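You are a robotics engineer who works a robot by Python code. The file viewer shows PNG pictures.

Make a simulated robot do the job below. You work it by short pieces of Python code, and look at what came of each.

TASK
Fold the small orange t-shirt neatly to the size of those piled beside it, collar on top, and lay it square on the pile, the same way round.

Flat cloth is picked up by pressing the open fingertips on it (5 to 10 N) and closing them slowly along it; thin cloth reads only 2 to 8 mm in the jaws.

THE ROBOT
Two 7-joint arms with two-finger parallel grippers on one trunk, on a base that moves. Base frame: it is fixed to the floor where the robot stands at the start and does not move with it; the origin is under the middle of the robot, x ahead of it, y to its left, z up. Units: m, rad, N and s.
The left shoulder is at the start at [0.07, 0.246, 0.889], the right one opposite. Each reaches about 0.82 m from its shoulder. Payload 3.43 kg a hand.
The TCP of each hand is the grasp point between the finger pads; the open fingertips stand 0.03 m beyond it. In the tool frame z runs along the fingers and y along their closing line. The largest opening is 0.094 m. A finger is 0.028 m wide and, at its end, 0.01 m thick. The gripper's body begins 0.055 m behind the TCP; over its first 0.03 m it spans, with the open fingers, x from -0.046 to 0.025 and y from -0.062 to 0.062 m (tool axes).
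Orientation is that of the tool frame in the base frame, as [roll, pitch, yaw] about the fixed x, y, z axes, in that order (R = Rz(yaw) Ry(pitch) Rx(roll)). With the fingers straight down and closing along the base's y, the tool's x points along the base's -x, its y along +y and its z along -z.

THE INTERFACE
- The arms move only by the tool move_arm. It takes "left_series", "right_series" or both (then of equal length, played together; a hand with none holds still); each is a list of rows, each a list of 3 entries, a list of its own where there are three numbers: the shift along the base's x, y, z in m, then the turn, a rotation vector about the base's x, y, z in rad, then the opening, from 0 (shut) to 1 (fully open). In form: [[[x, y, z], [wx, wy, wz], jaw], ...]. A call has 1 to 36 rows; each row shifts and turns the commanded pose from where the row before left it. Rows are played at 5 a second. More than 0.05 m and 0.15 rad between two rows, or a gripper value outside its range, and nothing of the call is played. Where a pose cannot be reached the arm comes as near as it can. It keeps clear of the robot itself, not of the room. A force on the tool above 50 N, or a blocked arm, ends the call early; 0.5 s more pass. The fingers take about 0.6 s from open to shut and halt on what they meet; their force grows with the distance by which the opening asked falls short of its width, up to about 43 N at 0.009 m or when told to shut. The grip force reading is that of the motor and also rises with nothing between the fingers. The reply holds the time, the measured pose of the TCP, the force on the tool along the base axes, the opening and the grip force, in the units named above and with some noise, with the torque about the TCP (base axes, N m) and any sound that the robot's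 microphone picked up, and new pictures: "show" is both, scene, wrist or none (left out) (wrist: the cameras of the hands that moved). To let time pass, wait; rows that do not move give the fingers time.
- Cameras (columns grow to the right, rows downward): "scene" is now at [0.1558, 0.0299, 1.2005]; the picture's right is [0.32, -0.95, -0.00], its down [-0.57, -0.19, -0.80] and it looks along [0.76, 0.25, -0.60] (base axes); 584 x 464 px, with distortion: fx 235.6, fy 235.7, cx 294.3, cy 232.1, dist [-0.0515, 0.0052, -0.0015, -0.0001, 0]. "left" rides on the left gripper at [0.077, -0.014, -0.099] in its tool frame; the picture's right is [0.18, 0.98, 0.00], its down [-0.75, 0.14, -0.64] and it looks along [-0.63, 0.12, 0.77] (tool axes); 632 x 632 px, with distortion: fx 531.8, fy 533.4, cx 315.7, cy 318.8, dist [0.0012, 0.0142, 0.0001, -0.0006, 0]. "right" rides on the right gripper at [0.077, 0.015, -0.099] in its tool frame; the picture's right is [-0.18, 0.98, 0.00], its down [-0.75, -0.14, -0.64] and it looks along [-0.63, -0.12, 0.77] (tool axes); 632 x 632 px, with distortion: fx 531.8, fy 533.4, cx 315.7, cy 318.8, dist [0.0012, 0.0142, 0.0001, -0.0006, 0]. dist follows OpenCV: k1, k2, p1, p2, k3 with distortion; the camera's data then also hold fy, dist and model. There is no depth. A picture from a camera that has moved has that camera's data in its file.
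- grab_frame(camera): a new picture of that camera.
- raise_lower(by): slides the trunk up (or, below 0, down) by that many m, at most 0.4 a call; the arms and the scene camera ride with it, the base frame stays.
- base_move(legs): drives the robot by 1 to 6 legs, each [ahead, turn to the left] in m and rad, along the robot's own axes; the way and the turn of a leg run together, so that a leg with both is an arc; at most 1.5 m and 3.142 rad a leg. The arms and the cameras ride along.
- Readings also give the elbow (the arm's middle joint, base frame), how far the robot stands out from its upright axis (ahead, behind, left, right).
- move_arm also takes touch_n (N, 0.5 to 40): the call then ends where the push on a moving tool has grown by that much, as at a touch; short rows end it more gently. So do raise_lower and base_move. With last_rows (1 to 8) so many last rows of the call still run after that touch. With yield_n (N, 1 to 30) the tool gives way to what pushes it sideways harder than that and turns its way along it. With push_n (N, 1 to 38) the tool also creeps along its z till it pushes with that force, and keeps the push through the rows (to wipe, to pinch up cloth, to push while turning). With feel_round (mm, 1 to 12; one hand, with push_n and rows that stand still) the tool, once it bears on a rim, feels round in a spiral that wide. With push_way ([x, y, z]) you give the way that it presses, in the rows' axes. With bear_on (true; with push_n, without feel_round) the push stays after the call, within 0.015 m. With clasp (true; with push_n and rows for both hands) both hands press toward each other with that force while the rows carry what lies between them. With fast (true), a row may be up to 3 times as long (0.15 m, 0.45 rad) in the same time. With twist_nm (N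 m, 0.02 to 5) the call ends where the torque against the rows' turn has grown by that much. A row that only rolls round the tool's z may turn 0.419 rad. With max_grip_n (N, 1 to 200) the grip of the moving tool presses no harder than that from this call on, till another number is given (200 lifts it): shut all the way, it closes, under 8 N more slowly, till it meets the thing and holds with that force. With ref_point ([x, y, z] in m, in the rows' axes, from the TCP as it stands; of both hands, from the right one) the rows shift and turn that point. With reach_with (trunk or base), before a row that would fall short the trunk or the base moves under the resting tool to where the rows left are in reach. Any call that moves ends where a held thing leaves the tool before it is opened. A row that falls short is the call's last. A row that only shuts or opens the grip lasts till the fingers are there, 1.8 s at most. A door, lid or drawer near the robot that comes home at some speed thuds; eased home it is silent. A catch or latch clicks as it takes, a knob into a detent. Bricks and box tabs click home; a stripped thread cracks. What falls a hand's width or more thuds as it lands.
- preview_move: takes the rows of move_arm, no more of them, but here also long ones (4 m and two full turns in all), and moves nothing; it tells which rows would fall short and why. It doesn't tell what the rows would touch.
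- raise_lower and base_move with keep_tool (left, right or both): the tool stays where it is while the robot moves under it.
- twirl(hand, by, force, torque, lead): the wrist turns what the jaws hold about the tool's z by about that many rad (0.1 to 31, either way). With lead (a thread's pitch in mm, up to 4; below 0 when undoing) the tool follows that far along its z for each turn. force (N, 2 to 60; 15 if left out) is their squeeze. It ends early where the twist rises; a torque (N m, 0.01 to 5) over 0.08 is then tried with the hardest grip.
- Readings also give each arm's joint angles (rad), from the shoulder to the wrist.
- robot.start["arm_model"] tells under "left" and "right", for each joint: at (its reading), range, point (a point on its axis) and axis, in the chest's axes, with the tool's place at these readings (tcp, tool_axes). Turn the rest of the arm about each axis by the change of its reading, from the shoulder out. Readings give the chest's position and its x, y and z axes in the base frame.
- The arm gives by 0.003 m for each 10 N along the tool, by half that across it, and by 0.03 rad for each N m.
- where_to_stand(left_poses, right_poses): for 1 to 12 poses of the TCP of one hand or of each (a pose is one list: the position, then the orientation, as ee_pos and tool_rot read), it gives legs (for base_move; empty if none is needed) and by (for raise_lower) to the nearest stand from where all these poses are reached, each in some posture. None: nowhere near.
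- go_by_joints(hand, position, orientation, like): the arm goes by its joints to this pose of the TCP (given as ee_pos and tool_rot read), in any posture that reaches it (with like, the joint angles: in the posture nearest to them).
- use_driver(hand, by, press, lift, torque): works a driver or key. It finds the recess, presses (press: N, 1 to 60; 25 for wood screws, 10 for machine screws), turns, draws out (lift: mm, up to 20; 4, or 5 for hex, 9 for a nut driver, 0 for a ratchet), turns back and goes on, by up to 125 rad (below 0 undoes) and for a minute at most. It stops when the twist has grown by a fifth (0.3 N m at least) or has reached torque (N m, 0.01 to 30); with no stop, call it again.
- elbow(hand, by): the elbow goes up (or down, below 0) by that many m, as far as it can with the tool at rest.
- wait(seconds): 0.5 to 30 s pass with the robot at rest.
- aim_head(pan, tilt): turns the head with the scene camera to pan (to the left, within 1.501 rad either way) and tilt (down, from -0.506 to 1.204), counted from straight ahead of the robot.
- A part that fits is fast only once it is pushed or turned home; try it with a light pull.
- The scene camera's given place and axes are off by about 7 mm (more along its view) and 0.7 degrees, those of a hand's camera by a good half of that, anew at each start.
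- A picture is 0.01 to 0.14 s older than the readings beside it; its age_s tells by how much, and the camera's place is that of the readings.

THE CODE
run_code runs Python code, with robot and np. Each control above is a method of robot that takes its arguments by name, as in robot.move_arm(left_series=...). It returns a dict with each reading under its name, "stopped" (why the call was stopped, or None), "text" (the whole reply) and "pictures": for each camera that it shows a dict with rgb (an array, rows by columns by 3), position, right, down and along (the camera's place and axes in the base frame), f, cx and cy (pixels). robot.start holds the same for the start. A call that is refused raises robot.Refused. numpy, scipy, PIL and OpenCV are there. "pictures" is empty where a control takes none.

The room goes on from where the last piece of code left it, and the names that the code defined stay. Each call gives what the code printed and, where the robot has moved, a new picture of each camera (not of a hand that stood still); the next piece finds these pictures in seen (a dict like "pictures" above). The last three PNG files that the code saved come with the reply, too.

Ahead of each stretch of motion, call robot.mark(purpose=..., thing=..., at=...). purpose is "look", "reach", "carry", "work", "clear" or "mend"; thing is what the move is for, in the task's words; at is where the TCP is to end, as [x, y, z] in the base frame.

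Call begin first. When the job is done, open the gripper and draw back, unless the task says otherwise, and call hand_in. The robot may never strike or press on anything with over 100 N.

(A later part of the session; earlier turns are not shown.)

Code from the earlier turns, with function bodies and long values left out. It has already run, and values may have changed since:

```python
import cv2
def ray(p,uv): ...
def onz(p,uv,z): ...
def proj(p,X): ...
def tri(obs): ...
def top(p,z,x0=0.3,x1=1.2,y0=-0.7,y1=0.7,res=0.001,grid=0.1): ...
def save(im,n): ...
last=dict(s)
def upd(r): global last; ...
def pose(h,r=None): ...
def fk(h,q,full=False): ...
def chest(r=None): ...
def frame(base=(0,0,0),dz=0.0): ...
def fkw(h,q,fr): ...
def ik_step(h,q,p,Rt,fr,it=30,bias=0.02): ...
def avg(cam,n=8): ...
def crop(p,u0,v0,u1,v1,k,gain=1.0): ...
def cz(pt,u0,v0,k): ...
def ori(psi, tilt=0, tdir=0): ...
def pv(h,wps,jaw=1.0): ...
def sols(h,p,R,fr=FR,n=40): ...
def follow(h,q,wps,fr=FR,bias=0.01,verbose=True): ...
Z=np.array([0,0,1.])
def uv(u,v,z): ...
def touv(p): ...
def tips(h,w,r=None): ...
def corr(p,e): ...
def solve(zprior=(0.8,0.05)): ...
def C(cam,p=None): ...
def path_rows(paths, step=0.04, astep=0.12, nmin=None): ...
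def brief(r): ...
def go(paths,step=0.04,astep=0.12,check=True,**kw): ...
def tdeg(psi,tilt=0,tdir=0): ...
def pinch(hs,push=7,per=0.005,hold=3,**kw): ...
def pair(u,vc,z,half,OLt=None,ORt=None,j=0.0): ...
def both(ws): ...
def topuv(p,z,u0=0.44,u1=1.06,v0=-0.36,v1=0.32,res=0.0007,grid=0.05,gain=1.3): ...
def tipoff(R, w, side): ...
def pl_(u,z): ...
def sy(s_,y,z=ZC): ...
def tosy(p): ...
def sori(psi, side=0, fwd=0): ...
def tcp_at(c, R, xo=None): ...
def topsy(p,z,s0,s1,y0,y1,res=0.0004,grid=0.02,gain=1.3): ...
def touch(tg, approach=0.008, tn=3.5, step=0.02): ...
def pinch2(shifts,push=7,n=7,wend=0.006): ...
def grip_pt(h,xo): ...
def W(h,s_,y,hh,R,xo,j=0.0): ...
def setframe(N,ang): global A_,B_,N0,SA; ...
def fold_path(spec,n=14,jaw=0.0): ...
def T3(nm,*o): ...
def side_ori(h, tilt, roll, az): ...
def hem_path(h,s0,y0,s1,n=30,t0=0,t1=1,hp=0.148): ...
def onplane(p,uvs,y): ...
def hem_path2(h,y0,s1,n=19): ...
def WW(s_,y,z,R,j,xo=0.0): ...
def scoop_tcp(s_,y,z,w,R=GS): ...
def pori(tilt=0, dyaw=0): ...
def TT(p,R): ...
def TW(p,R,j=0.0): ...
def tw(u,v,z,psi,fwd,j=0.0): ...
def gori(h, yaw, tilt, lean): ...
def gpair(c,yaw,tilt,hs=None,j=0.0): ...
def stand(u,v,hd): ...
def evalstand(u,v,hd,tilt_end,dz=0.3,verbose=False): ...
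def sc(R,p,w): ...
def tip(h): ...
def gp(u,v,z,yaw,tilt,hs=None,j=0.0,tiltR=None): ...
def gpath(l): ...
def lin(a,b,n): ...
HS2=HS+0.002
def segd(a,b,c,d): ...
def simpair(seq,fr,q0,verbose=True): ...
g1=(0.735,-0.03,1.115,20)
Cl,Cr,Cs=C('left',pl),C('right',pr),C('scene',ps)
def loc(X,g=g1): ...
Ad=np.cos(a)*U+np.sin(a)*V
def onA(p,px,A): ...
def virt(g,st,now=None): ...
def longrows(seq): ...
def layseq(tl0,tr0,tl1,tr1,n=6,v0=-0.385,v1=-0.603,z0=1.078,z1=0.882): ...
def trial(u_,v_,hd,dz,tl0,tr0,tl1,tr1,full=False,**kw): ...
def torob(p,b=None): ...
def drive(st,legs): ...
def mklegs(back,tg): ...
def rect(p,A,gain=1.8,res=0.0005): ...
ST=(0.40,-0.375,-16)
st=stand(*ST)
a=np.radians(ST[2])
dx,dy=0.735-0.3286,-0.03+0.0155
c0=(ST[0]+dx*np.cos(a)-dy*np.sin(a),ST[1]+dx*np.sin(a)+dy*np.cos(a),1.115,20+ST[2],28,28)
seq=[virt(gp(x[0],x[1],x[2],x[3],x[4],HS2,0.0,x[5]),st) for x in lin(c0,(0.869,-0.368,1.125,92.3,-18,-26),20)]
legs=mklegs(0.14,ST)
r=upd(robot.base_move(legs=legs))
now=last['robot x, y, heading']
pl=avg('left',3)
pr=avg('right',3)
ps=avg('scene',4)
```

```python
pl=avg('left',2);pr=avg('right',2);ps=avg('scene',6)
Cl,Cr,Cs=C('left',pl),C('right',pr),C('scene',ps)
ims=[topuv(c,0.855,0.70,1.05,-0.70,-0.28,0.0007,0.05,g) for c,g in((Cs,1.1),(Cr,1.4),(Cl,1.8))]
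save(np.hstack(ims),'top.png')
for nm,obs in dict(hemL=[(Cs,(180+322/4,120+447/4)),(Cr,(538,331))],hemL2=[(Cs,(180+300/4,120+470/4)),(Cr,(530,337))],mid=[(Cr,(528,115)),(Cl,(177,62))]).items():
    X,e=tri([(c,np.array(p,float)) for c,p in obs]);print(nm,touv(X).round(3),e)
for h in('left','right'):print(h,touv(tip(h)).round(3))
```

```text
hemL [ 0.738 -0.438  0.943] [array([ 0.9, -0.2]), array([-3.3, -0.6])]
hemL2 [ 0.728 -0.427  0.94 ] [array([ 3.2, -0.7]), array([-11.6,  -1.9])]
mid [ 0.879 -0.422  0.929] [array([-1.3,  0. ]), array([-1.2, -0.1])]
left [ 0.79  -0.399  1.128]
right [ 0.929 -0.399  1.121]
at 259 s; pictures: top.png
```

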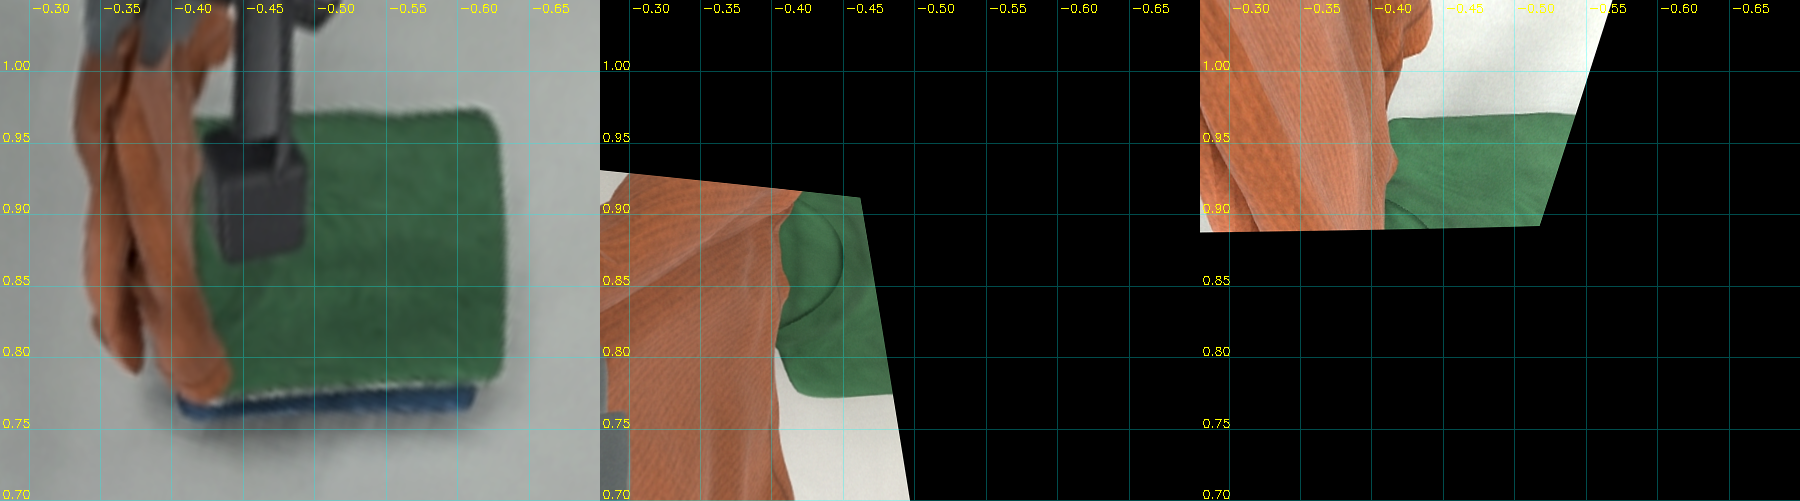

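```python
def G(x): return gp(x[0],x[1],x[2],92.3,x[3],HS2,0.0,x[4])
for vs,tr in[(-0.355,-26),(-0.355,-32),(-0.365,-28)]:
  for tl1,tr1 in[(-18,-33),(-25,-35),(-30,-35)]:
    W=[(0.870,vs-0.012,1.10,-18,tr),(0.873,vs,1.072,-18,tr),(0.874,-0.377,1.042,-18,tr)]+lin((0.874,-0.377,1.042,-18,tr),(0.880,-0.603,0.878,tl1,tr1),8)
    t=robot.preview_move(**path_rows(gpath([G(x) for x in W]),0.04,0.12))['text'];print(vs,tr,tl1,tr1,t[:200])
```

```text
-0.355 -26 -18 -33 every row is in reach
-0.355 -26 -25 -35 left hand would fall short: row 11, 12 (row 11: the arm would meet the robot's body; short by 0.003 m and 0.0 rad; another posture of the arm reaches the last pose; with reach_with the robot looks for
-0.355 -26 -30 -35 left hand would fall short: row 11, 12 (row 11: the arm would meet the robot's body; short by 0.027 m and 0.017 rad; another posture of the arm reaches the last pose; with reach_with the robot looks f
-0.355 -32 -18 -33 every row is in reach
-0.355 -32 -25 -35 left hand would fall short: row 11, 12 (row 11: the arm would meet the robot's body; short by 0.003 m and 0.0 rad; another posture of the arm reaches the last pose; with reach_with the robot looks for
-0.355 -32 -30 -35 left hand would fall short: row 11, 12 (row 11: the arm would meet the robot's body; short by 0.027 m and 0.017 rad; another posture of the arm reaches the last pose; with reach_with the robot looks f
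-0.365 -28 -18 -33 every row is in reach
-0.365 -28 -25 -35 left hand would fall short: row 10, 11 (row 10: the arm would meet the robot's body; short by 0.003 m and 0.0 rad; another posture of the arm reaches the last pose; with reach_with the robot looks for
-0.365 -28 -30 -35 left hand would fall short: row 10, 11 (row 10: the arm would meet the robot's body; short by 0.027 m and 0.017 rad; another posture of the arm reaches the last pose; with reach_with the robot looks f
at 259 s; pictures: scene
```

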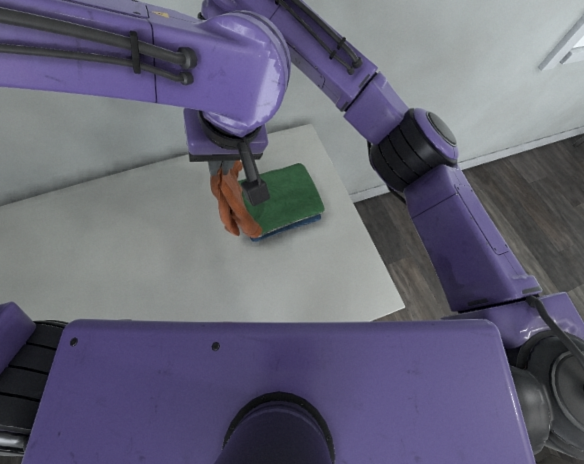

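```python
A0=(0.874,-0.377,1.042,-18,-26);A1=(0.880,-0.603,0.878,-17,-33)
LL=lin(A0,A1,12)
W=[(0.866,-0.376,1.108,-18,-26),(0.871,-0.361,1.088,-18,-26),(0.873,-0.358,1.068,-18,-26),(0.874,-0.364,1.052,-18,-26),A0]+LL[:8]
robot.mark(purpose='carry',thing='small orange t-shirt',at=[float(a) for a in G(A1)['right'][0]])
r=go(gpath([G(x) for x in W]),0.04,0.12)
pl=avg('left',2);pr=avg('right',2);ps=avg('scene',4)
save(crop(ps,180,120,400,280,4,1.3),'s.png')
```

```text
t 262.8 stopped None | 
  left uv [ 0.7968 -0.5385  0.9624] rot [2.813, 0.363, -3.105] F [0.2, -0.5, 0.8] w 0.007 f 29.1 q [ 2.17 -0.18  0.9   1.67 -0.79 -1.49  2.29]
  right uv [ 0.9472 -0.54    0.9557] rot [-2.608, 0.0, 0.157] F [0.0, 0.6, -0.2] w 0.0058 f 24.6 q [ 1.21  0.14  2.02  0.98 -1.03 -1.78 -2.22]
at 263 s; pictures: scene, right, left, s.png
```

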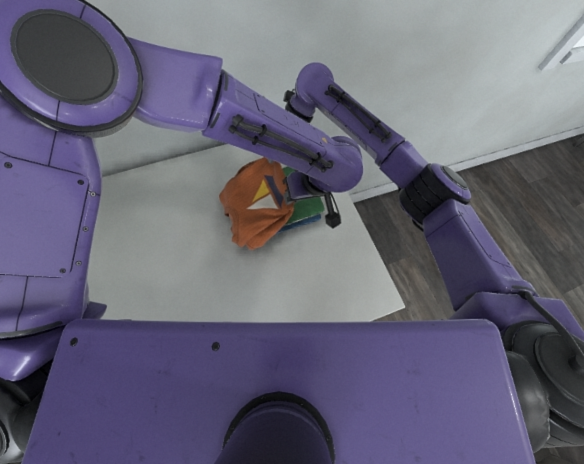

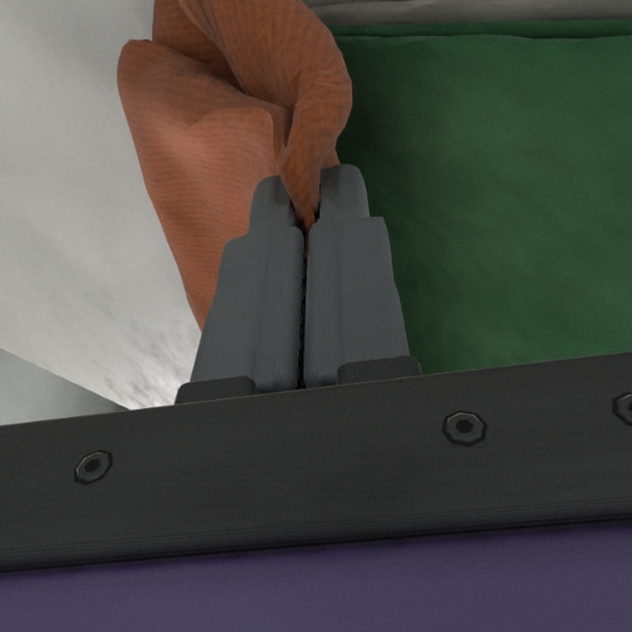

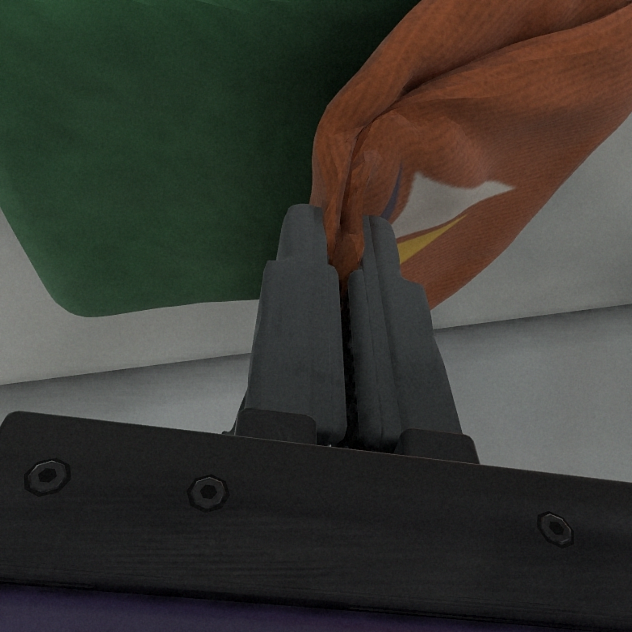

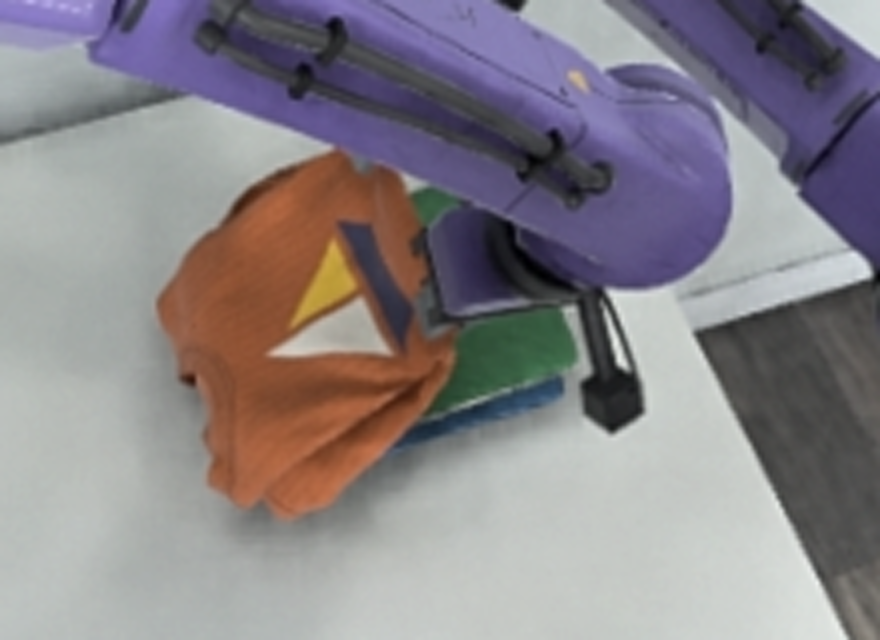

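```python
Cl,Cr,Cs=C('left',pl),C('right',pr),C('scene',ps)
def pilebox(im,u0=0.70,u1=1.05,v0=-0.70,v1=-0.28,res=0.0007):
    pts=np.array([(0.772,-0.412),(0.785,-0.633),(0.976,-0.628),(0.967,-0.408),(0.92,-0.388),(0.815,-0.392)])
    q=np.stack([(v1-pts[:,1])/res,(u1-pts[:,0])/res],1).astype(np.int32);im=np.ascontiguousarray(im);cv2.polylines(im,[q],True,(255,255,255),1);return im
save(np.hstack([pilebox(topuv(Cs,z,0.70,1.05,-0.70,-0.28,0.0007,0.05,1.2)) for z in(0.87,0.90)]),'top.png')
```

```text
at 263 s; pictures: top.png
```

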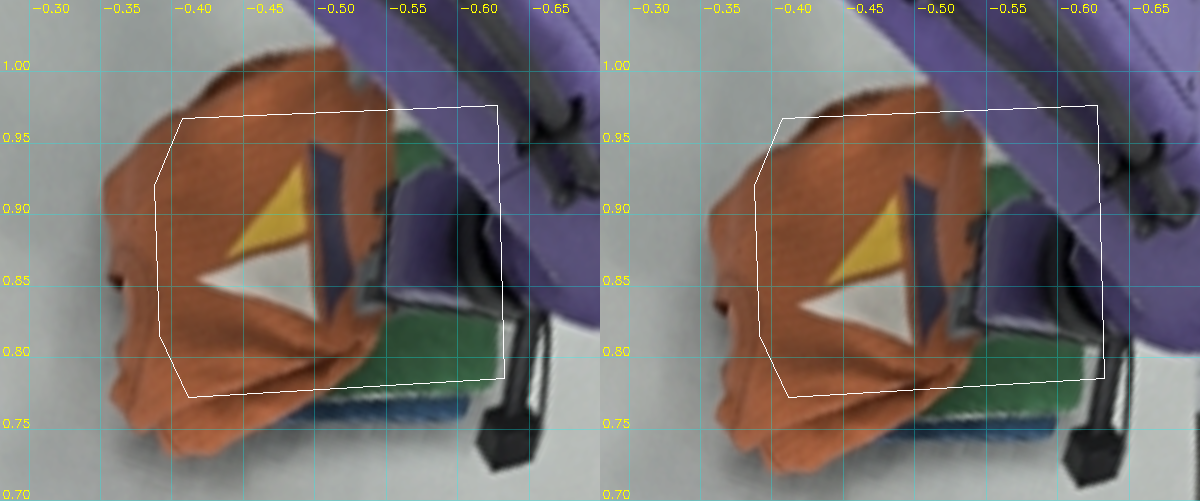

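```python
ps=avg('scene',12);pl=avg('left',4);pr=avg('right',4)
save(crop(ps,205,145,335,260,8,1.35),'s.png');save(crop(pr,60,0,400,360,3,1.7),'r.png');save(crop(pl,280,0,632,340,3,2.3),'l.png')
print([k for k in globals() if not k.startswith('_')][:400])
```

```text
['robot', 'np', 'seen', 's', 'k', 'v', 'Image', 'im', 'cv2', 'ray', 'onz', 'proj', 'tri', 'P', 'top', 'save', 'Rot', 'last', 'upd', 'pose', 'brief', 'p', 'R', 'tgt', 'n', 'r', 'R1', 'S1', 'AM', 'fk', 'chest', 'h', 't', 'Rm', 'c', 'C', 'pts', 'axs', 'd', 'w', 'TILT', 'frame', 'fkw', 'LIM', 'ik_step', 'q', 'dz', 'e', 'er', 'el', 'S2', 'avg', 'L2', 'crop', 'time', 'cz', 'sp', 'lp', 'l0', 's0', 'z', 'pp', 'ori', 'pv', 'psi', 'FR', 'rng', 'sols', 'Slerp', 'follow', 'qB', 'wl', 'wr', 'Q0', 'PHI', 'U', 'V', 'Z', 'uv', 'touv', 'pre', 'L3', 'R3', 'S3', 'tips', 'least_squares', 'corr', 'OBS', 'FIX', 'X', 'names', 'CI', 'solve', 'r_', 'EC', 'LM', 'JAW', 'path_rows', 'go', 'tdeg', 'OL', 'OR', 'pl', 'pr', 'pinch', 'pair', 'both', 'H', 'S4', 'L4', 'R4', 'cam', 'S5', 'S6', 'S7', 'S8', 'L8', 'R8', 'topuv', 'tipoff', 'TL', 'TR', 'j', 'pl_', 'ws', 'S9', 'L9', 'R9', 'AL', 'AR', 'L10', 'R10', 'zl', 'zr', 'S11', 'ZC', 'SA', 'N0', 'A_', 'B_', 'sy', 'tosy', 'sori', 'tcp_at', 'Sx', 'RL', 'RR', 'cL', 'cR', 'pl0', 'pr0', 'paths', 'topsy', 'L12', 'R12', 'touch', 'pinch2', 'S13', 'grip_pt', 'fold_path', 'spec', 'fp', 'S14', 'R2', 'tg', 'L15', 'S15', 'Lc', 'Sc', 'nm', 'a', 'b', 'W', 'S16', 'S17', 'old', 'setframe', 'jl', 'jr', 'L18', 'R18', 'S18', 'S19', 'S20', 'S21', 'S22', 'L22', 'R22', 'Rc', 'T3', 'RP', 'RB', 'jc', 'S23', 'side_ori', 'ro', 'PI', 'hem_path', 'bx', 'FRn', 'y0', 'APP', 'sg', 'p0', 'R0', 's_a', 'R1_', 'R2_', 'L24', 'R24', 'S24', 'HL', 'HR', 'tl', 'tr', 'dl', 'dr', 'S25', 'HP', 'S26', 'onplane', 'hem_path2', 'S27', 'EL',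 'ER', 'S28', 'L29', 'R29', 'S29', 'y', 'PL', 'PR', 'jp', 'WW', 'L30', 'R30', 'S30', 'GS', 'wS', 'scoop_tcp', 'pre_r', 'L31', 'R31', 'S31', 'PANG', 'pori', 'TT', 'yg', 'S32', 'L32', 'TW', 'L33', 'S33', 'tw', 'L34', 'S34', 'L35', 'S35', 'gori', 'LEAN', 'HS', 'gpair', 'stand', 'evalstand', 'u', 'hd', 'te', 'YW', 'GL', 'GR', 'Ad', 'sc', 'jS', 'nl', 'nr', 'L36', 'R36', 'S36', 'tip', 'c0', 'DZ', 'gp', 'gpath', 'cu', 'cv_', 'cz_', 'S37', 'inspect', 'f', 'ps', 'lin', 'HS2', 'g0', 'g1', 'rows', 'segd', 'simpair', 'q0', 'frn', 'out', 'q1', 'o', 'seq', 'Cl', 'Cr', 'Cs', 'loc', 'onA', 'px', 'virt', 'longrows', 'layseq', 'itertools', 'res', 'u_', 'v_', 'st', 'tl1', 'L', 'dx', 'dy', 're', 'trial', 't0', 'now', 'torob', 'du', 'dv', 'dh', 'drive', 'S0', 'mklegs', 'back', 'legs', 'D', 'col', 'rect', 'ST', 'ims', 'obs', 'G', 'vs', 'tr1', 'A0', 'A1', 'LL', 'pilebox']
at 263 s; pictures: s.png, r.png, l.png
```

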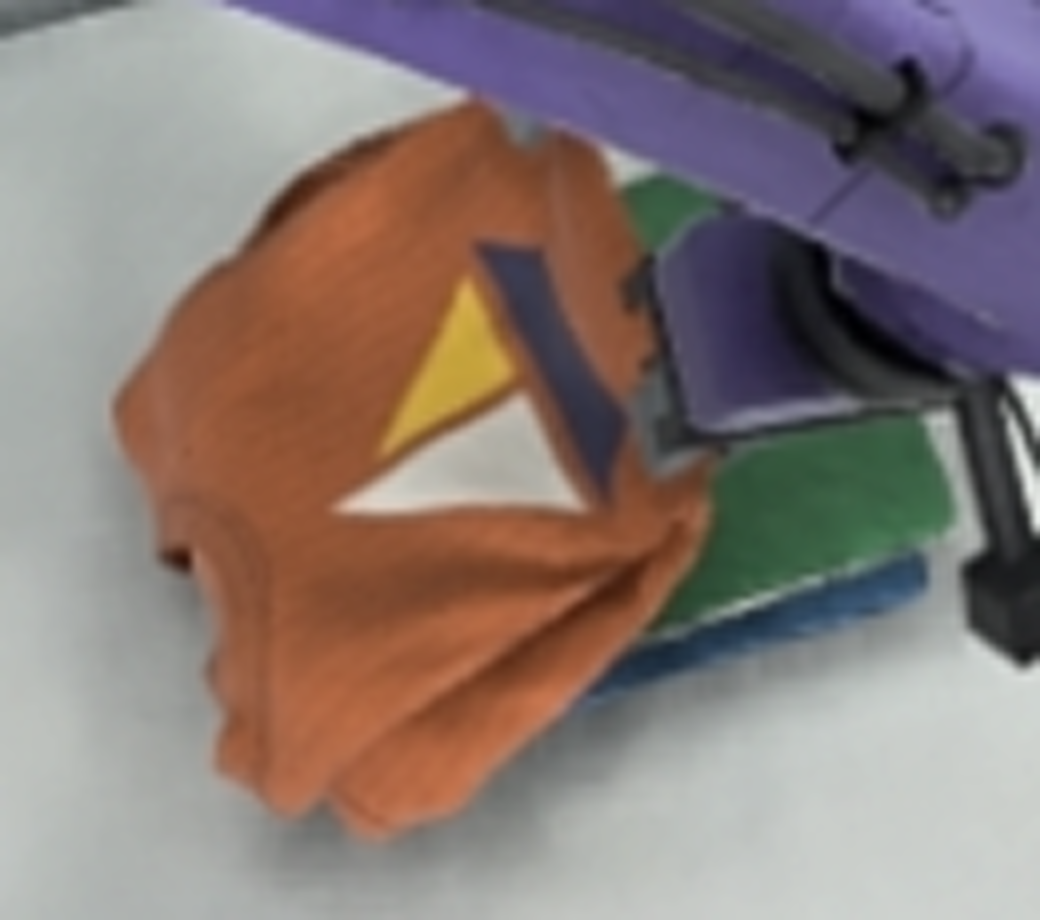

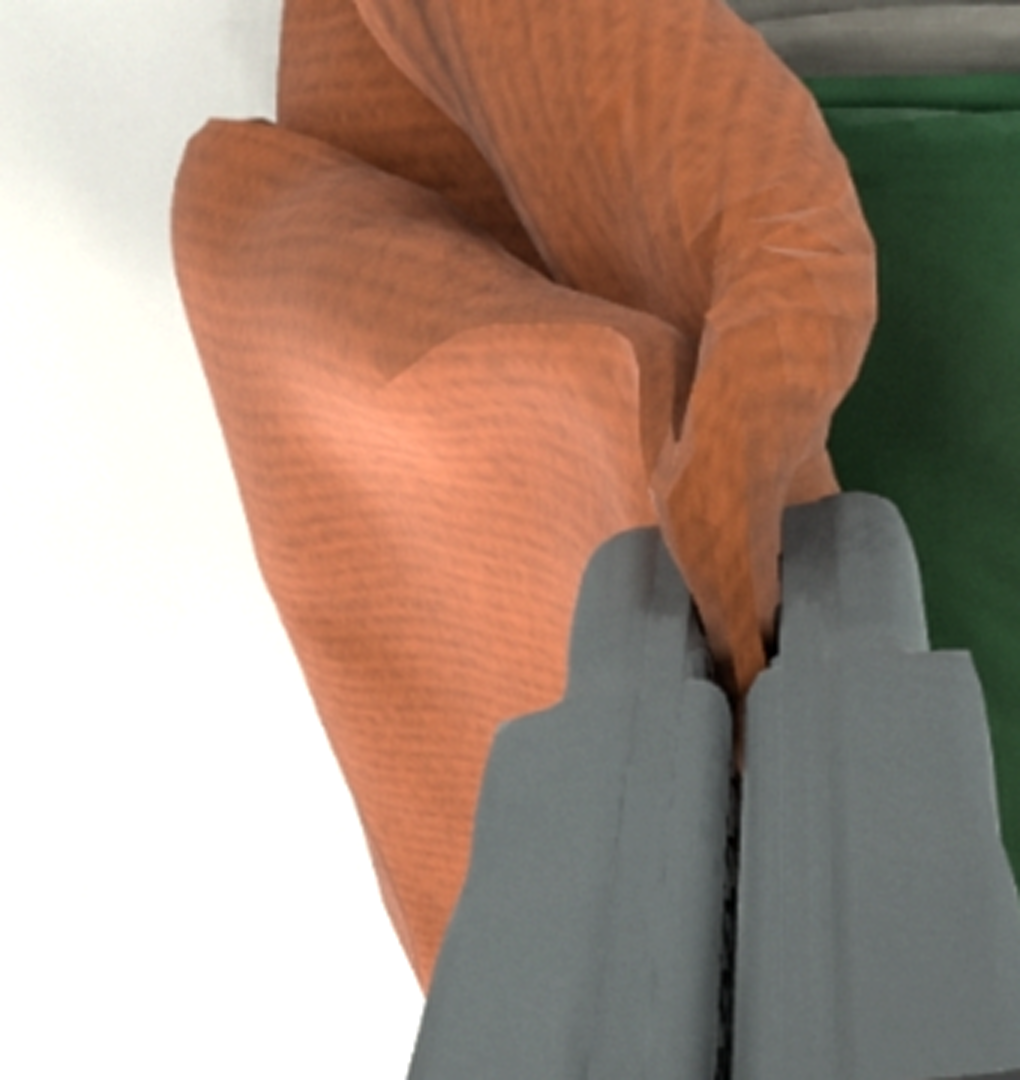

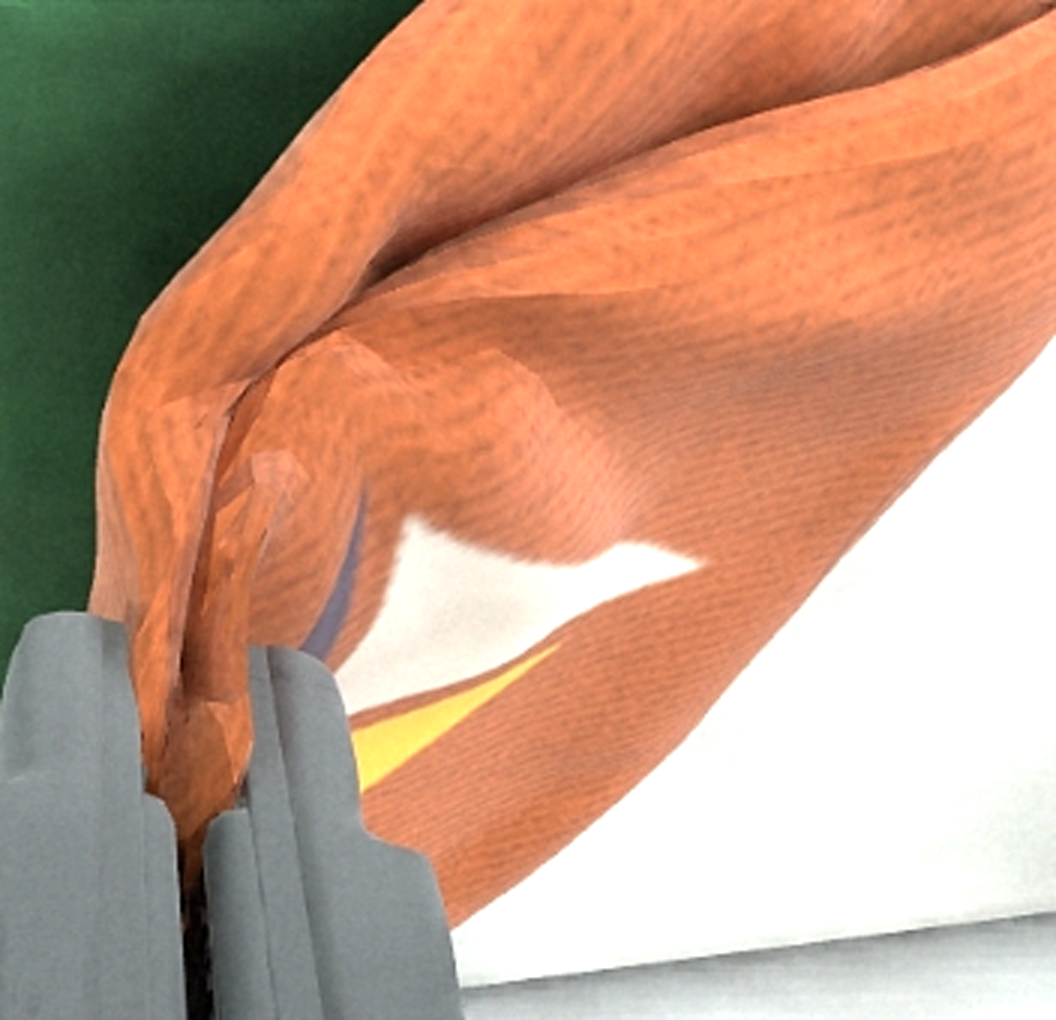

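```python
def G2(x): return gp(x[0],x[1],x[2],x[5],x[3],HS2,0.0,x[4])
B0=(*LL[7],92.3);B1=(0.885,-0.558,0.920,-19,-32,84.5);B2=(0.885,-0.598,0.884,-20,-34,84)
W=lin(B0,B1,4)+lin(B1,B2,4)
robot.mark(purpose='carry',thing='small orange t-shirt',at=[float(a) for a in G2(B2)['right'][0]])
r=go(gpath([G2(x) for x in W]),0.04,0.12)
pl=avg('left',2);pr=avg('right',2);ps=avg('scene',8)
Cl,Cr,Cs=C('left',pl),C('right',pr),C('scene',ps)
save(crop(ps,205,145,345,260,7,1.3),'s.png')
save(np.hstack([pilebox(topuv(Cs,z,0.70,1.05,-0.70,-0.28,0.0007,0.05,1.2)) for z in(0.865,0.89)]),'top.png')
```

```text
t 265.5 stopped None | 
  left uv [ 0.8034 -0.5994  0.9146] rot [2.772, 0.365, 3.023] F [0.7, 0.2, 1.1] w 0.007 f 29.7 q [ 1.86 -0.29  0.97  1.36 -0.95 -1.66  2.22]
  right uv [ 0.9527 -0.6215  0.9049] rot [-2.546, -0.003, 0.012] F [0.3, 1.5, -0.2] w 0.0058 f 25.0 q [ 1.11  0.26  2.08  0.93 -1.08 -1.68 -2.36]
at 266 s; pictures: scene, right, left, s.png, top.png
```

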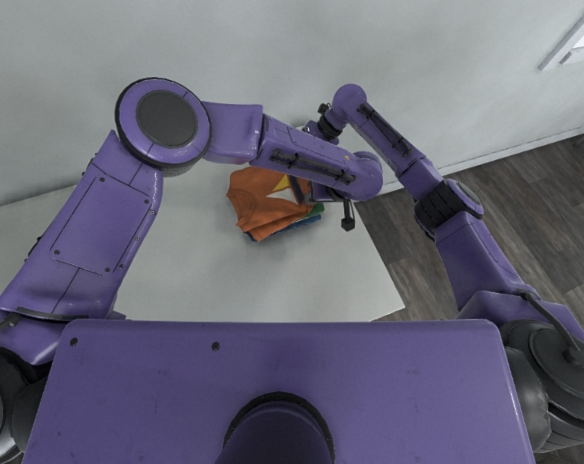

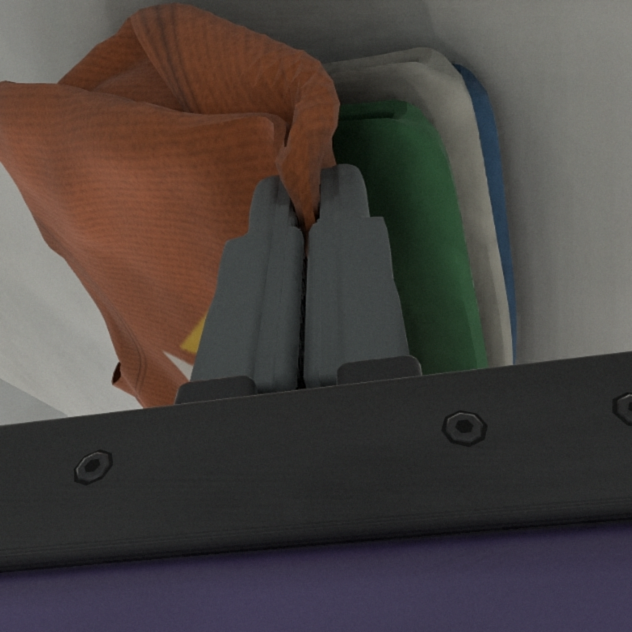

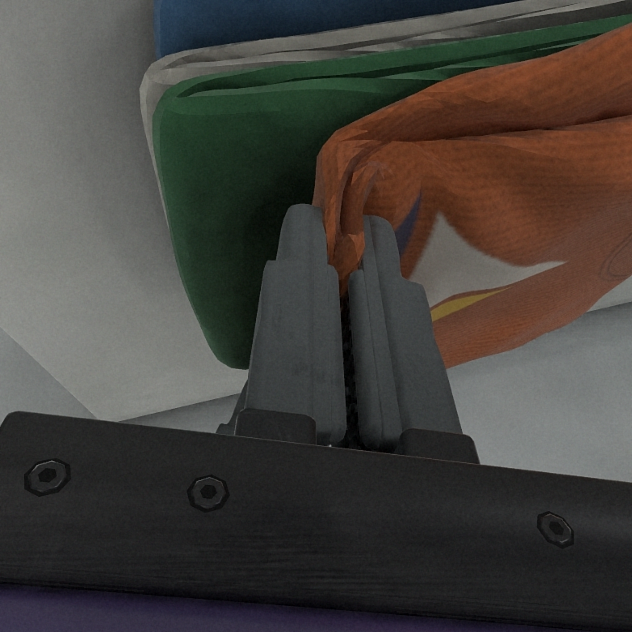

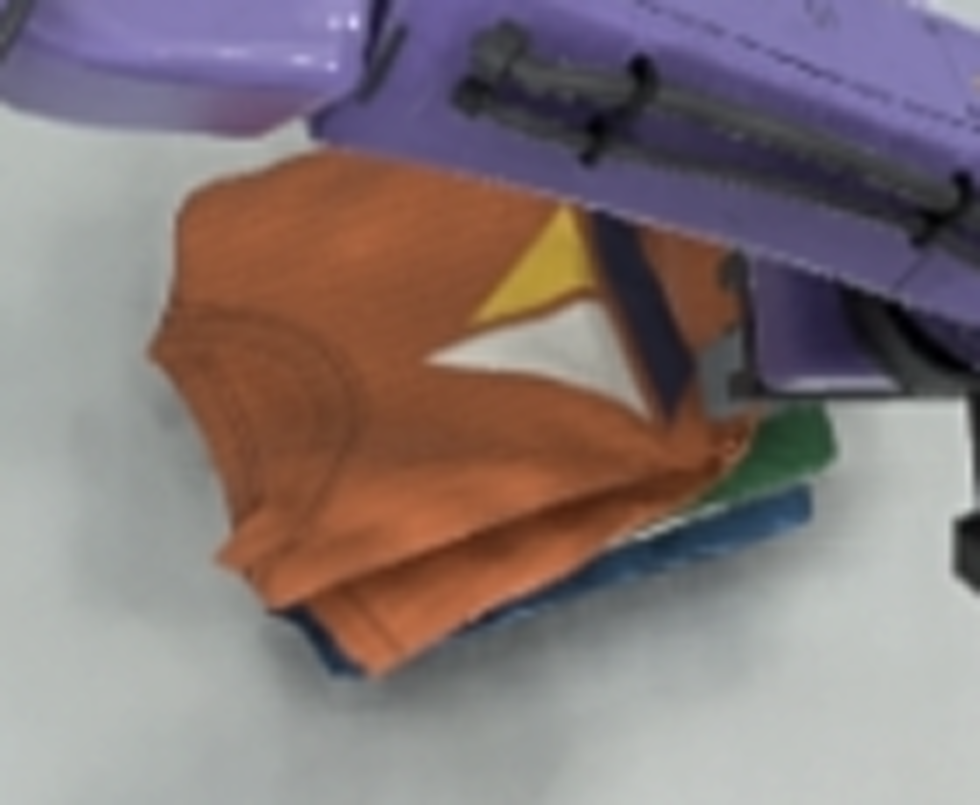

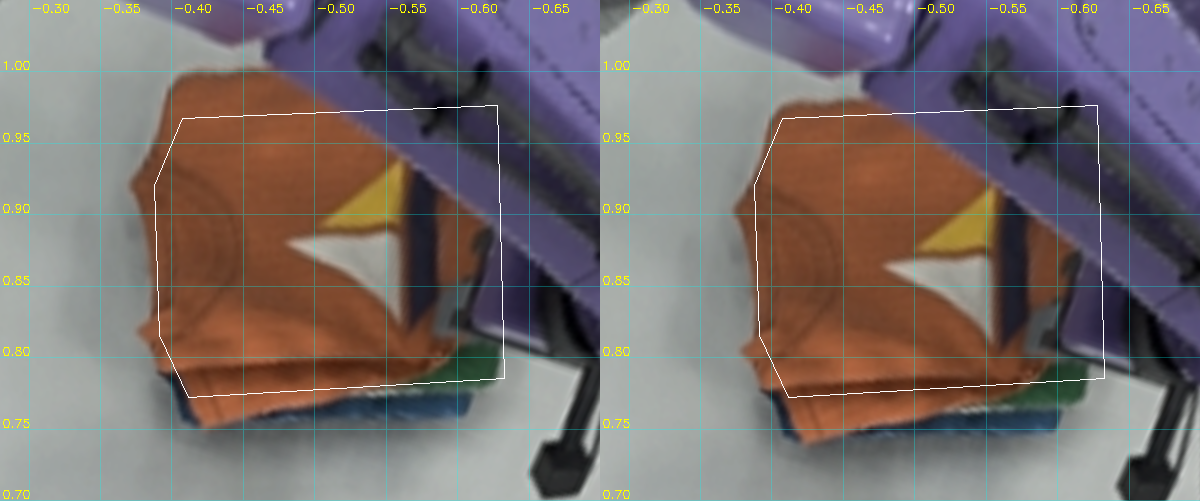

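```python
save(np.hstack([pilebox(topuv(Cr,z,0.70,1.05,-0.70,-0.28,0.0007,0.05,1.5)) for z in(0.855,0.89)]),'top.png')
save(np.hstack([pilebox(topuv(Cl,z,0.70,1.05,-0.70,-0.28,0.0007,0.05,2.0)) for z in(0.855,0.89)]),'top2.png')
sc_=lambda x,y:np.array([205+x/7,145+y/7])
for nm,obs in dict(neckF=[(Cs,sc_(150,352)),(Cr,(113,382))],sailtip=[(Cs,sc_(425,360)),(Cl,(567,262))],sailtip2=[(Cs,sc_(425,360)),(Cr,(160,350))],yel=[(Cs,sc_(470,325)),(Cl,(495,293))],yel2=[(Cr,(181,347)),(Cl,(495,293))],sailN=[(Cs,sc_(648,420)),(Cl,(440,210))],shF=[(Cs,sc_(182,200)),(Cr,(-5,90))]).items():
    X,e=tri([(c,np.array(p,float)) for c,p in obs]);print(nm,touv(X).round(3),e)
for h in('left','right'):print(h,touv(tip(h)).round(3))
for px in[(140,10),(180,5),(58,82),(330,70),(283,160)]: print(px,[touv(onz(Cr,[px],z)[0]).round(3) for z in(0.86,0.88,0.90)])
```

```text
neckF [ 0.858 -0.398  0.905] [array([10.2,  7.8]), array([-58.8, -13.6])]
sailtip [ 0.869 -0.48   0.881] [array([ 0.1, -0.2]), array([ 1. , -1.4])]
sailtip2 [ 0.871 -0.479  0.88 ] [array([-0.5, -0.4]), array([3.3, 1.3])]
yel [ 0.883 -0.505  0.879] [array([ 0.5, -1.2]), array([ 5.3, -7.1])]
yel2 [ 0.885 -0.507  0.883] [array([ 3.3, -1.4]), array([2.8, 2.5])]
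sailN [ 0.813 -0.556  0.882] [array([ 0. , -0.1]), array([ 0.4, -0.7])]
shF [ 0.998 -0.403  0.854] [array([0.6, 0.8]), array([-7.4, -3.2])]
left [ 0.816 -0.591  0.888]
right [ 0.955 -0.605  0.88 ]
(140, 10) [array([ 1.011, -0.541,  0.86 ]), array([ 1.012, -0.567,  0.88 ]), array([ 1.013, -0.592,  0.9  ])]
(180, 5) [array([ 1.009, -0.559,  0.86 ]), array([ 1.011, -0.582,  0.88 ]), array([ 1.012, -0.604,  0.9  ])]
(58, 82) [array([ 0.995, -0.476,  0.86 ]), array([ 0.999, -0.512,  0.88 ]), array([ 1.003, -0.549,  0.9  ])]
(330, 70) [array([ 0.987, -0.605,  0.86 ]), array([ 0.992, -0.62 ,  0.88 ]), array([ 0.997, -0.635,  0.9  ])]
(283, 160) [array([ 0.963, -0.58 ,  0.86 ]), array([ 0.972, -0.599,  0.88 ]), array([ 0.981, -0.618,  0.9  ])]
at 266 s; pictures: top.png, top2.png
```

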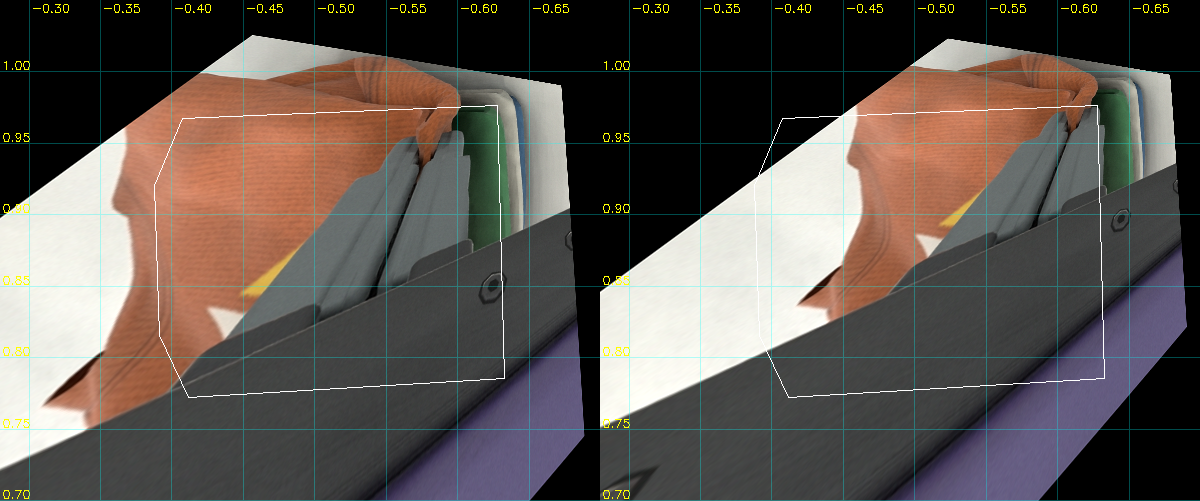

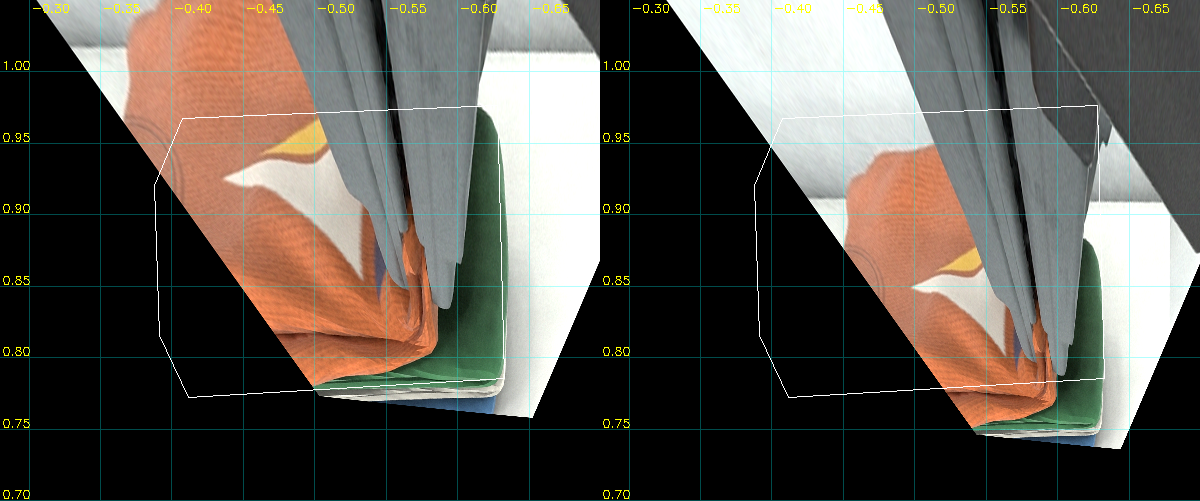

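```python
pr=avg('right',10);pl=avg('left',8)
save(crop(pr,0,0,360,220,4,2.0),'r.png');save(crop(pl,290,0,632,330,3,2.2),'l.png')
```

```text
at 266 s; pictures: r.png, l.png
```

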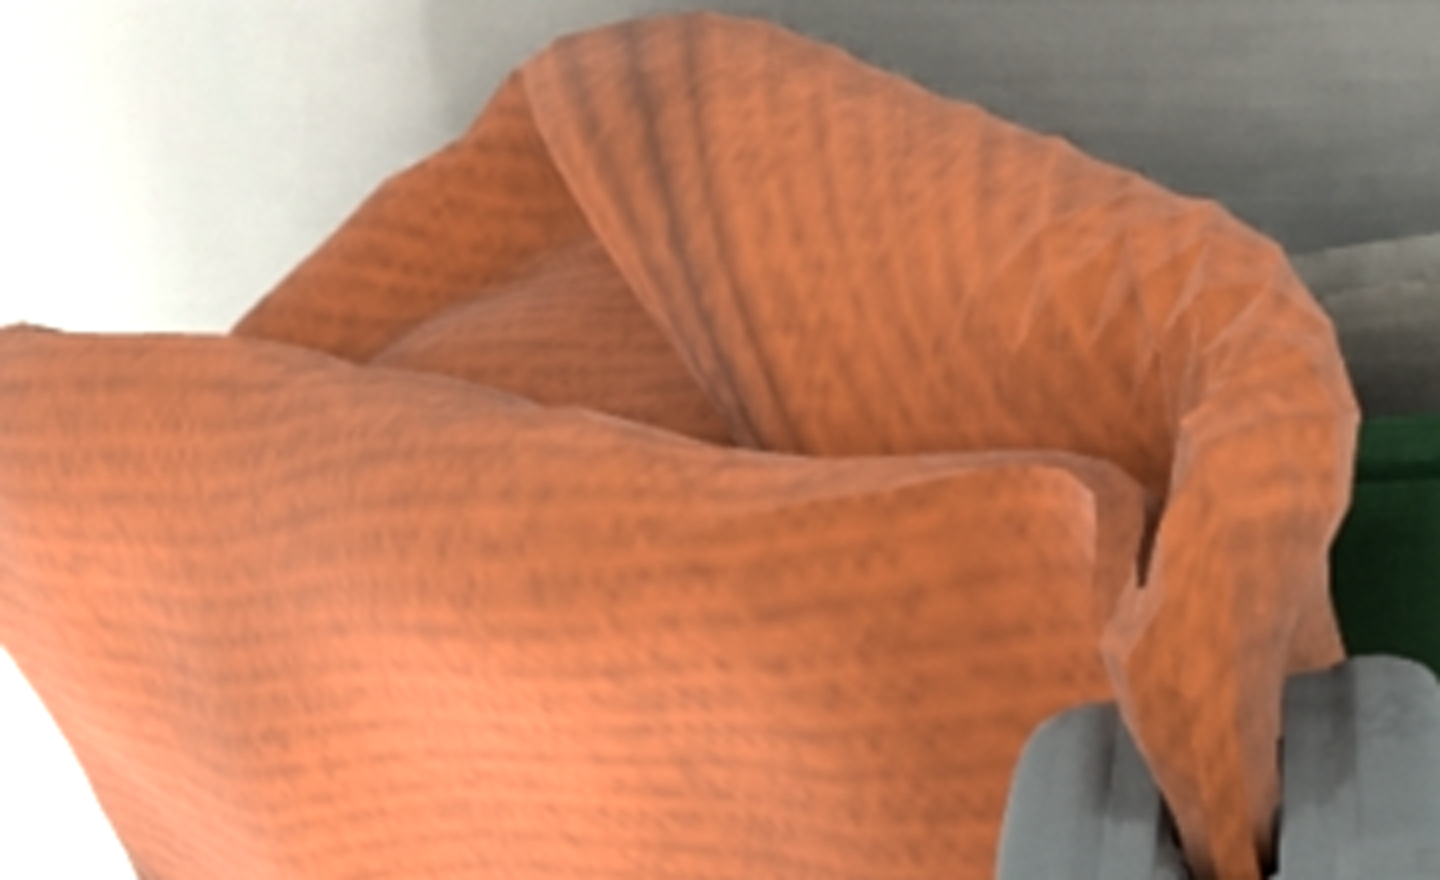

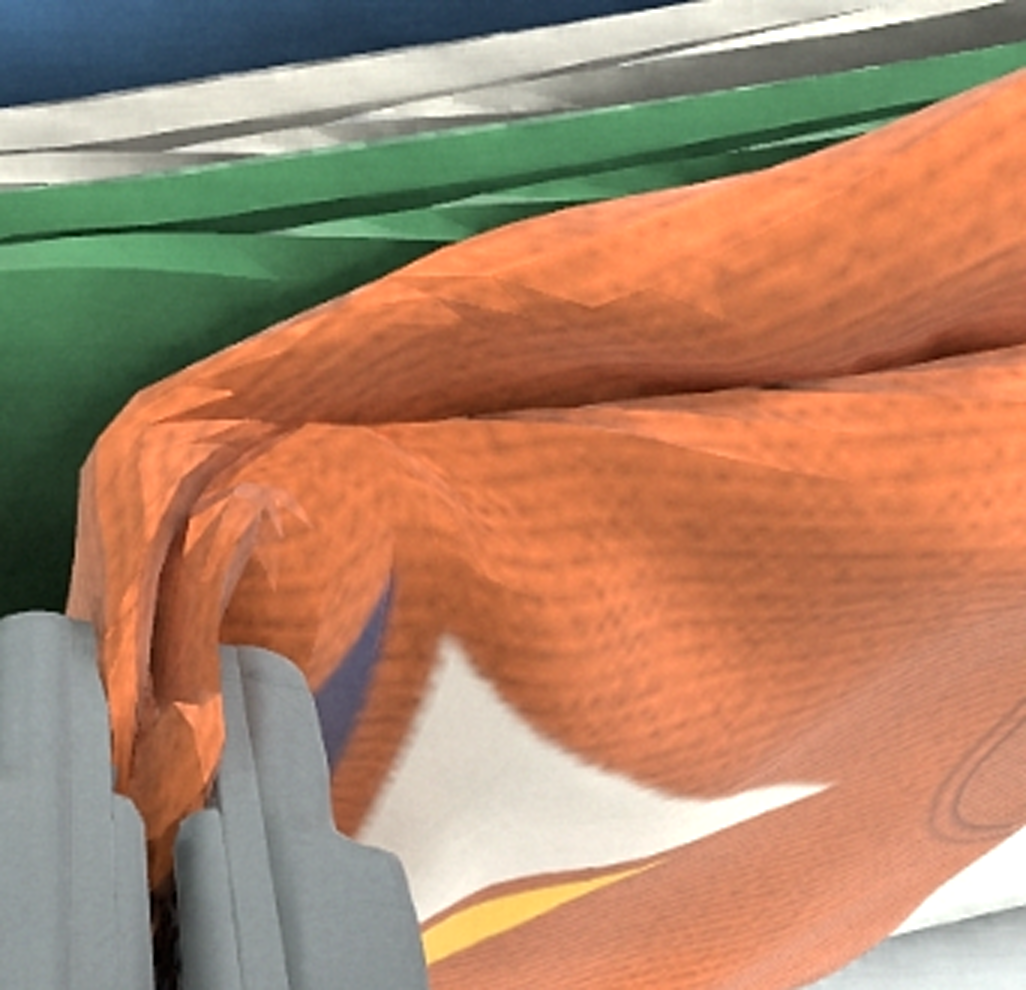

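```python
def HP_(h,u,v,z,yaw,tilt,lean,j): R=gori(h,yaw,tilt,lean);return (TT(uv(u,v,z),R),R,j)
B3=(0.881,-0.602,0.879,-20,-34,85.5);g3=G2(B3)
tl=touv(g3['left'][0]+g3['left'][1].apply([0,0,0.03]));tr=touv(g3['right'][0]+g3['right'][1].apply([0,0,0.03]));print(tl,tr)
def relpath(sw,tl_end):
    Lp=[g3['left'],HP_('left',tl[0],tl[1]-0.001,tl[2]+0.001,85.5,-20,22,0.15),HP_('left',tl[0],tl[1]-0.002,tl[2]+0.002,85.5,-20,22,0.26),HP_('left',tl[0],tl[1]-0.004,tl[2]+0.002,85.5,-19,22,0.26),
        HP_('left',tl[0],tl[1]-sw/2,tl[2]+0.001,85.5,(-19+tl_end)/2,22,0.26),HP_('left',tl[0],tl[1]-sw,tl[2]+0.002,85.5,tl_end,22,0.26),HP_('left',tl[0]-0.008,tl[1]-sw-0.002,tl[2]+0.03,85.5,tl_end+4,22,0.26),
        HP_('left',0.785,-0.59,0.965,86,0,20,0.3),HP_('left',0.745,-0.42,0.995,88,0,15,0.4)]
    Rp=[g3['right'],HP_('right',tr[0],tr[1]-0.001,tr[2]+0.001,85.5,-34,0,0.15),HP_('right',tr[0],tr[1]-0.002,tr[2]+0.002,85.5,-34,0,0.26),HP_('right',tr[0],tr[1]-0.004,tr[2]+0.002,85.5,-34,0,0.26),
        HP_('right',tr[0],tr[1]-0.022,tr[2]+0.002,85.5,-34,0,0.26),HP_('right',tr[0],tr[1]-0.044,tr[2]+0.003,85.5,-34,0,0.26),HP_('right',tr[0]+0.002,tr[1]-0.055,tr[2]+0.03,85.5,-30,0,0.26),
        HP_('right',0.965,-0.64,0.965,87,-20,0,0.3),HP_('right',0.975,-0.55,1.02,90,-5,0,0.4)]
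    return dict(left=Lp,right=Rp)
for sw,te in[(0.04,-15),(0.04,-10),(0.04,-5),(0.03,-10)]:
    print(sw,te,robot.preview_move(**path_rows(relpath(sw,te),0.04,0.12))['text'][:200])
```

```text
[ 0.8115 -0.5965  0.8825] [ 0.9505 -0.6075  0.8755]
0.04 -15 every row is in reach
0.04 -10 every row is in reach
0.04 -5 every row is in reach
0.03 -10 every row is in reach
at 266 s; pictures: scene
```

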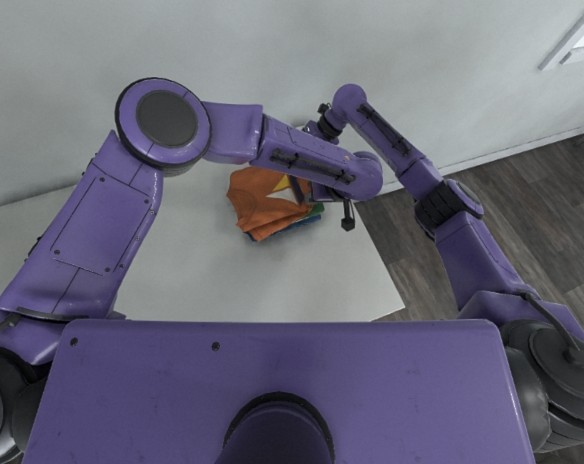

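```python
PP=relpath(0.04,-15)
robot.mark(purpose='carry',thing='small orange t-shirt',at=[float(a) for a in g3['right'][0]])
r=go({h:PP[h][:4] for h in PP},0.004,0.12)
Lp=[HP_('left',tl[0]-0.004,tl[1]-0.016,tl[2]+0.014,85.5,-17,22,0.26),HP_('left',tl[0]-0.010,tl[1]-0.028,tl[2]+0.036,85.5,-12,22,0.26),HP_('left',0.785,-0.60,0.965,86,-3,20,0.3),HP_('left',0.76,-0.50,0.995,87,0,17,0.35),HP_('left',0.745,-0.36,1.0,88,0,12,0.4)]
Rp=[HP_('right',tr[0],tr[1]-0.019,tr[2]+0.013,85.5,-34,0,0.26),HP_('right',tr[0],tr[1]-0.038,tr[2]+0.034,85.5,-31,0,0.26),HP_('right',0.96,-0.645,0.96,87,-24,0,0.3),HP_('right',0.97,-0.61,1.0,88,-14,0,0.35),HP_('right',0.975,-0.56,1.02,90,-6,0,0.4)]
if min(last['left_grip_width'],last['right_grip_width'])>0.018:
    robot.mark(purpose='clear',thing='small orange t-shirt',at=[float(a) for a in Rp[-1][0]])
    r=go(dict(left=Lp,right=Rp),[0.012,0.016,0.03,0.04,0.04],0.12)
pl=avg('left',4);pr=avg('right',4);ps=avg('scene',8)
Cl,Cr,Cs=C('left',pl),C('right',pr),C('scene',ps)
save(crop(ps,205,145,345,260,7,1.3),'s.png')
save(np.hstack([pilebox(topuv(c,0.875,0.70,1.05,-0.70,-0.28,0.0007,0.05,g)) for c,g in((Cs,1.2),(Cr,1.5),(Cl,2))]),'top.png')
```

```text
t 267.7 stopped None | 
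  left uv [ 0.7999 -0.609   0.9105] rot [2.786, 0.361, 3.046] F [0.8, -0.7, 0.4] w 0.0242 f 0.4 q [ 1.8  -0.29  1.    1.32 -0.98 -1.7   2.25]
  right uv [ 0.9491 -0.6288  0.9023] rot [-2.547, 0.0, 0.042] F [0.9, 1.0, -0.2] w 0.025 f 0.1 q [ 1.11  0.27  2.08  0.91 -1.05 -1.71 -2.39]
PREVIEW left hand would fall short: row 13 (row 13: joint 4 at its end (1 is at the shoulder); short by 0.01 m and 0.0 rad; the last pose is in reach with the trunk moved by -0.05 m; with reach_with the robot looks for a place from which the rows are in reach)
Traceback (most recent call last):
  File "code96", line 8, in <module>
    r=go(dict(left=Lp,right=Rp),[0.012,0.016,0.03,0.04,0.04],0.12)
  File "code16", line 24, in go
    if 'every row' not in t: print('PREVIEW',t);raise RuntimeError('short')
                                                ^^^^^^^^^^^^^^^^^^^^^^^^^^^
RuntimeError: short
at 268 s; pictures: scene, right, left
```

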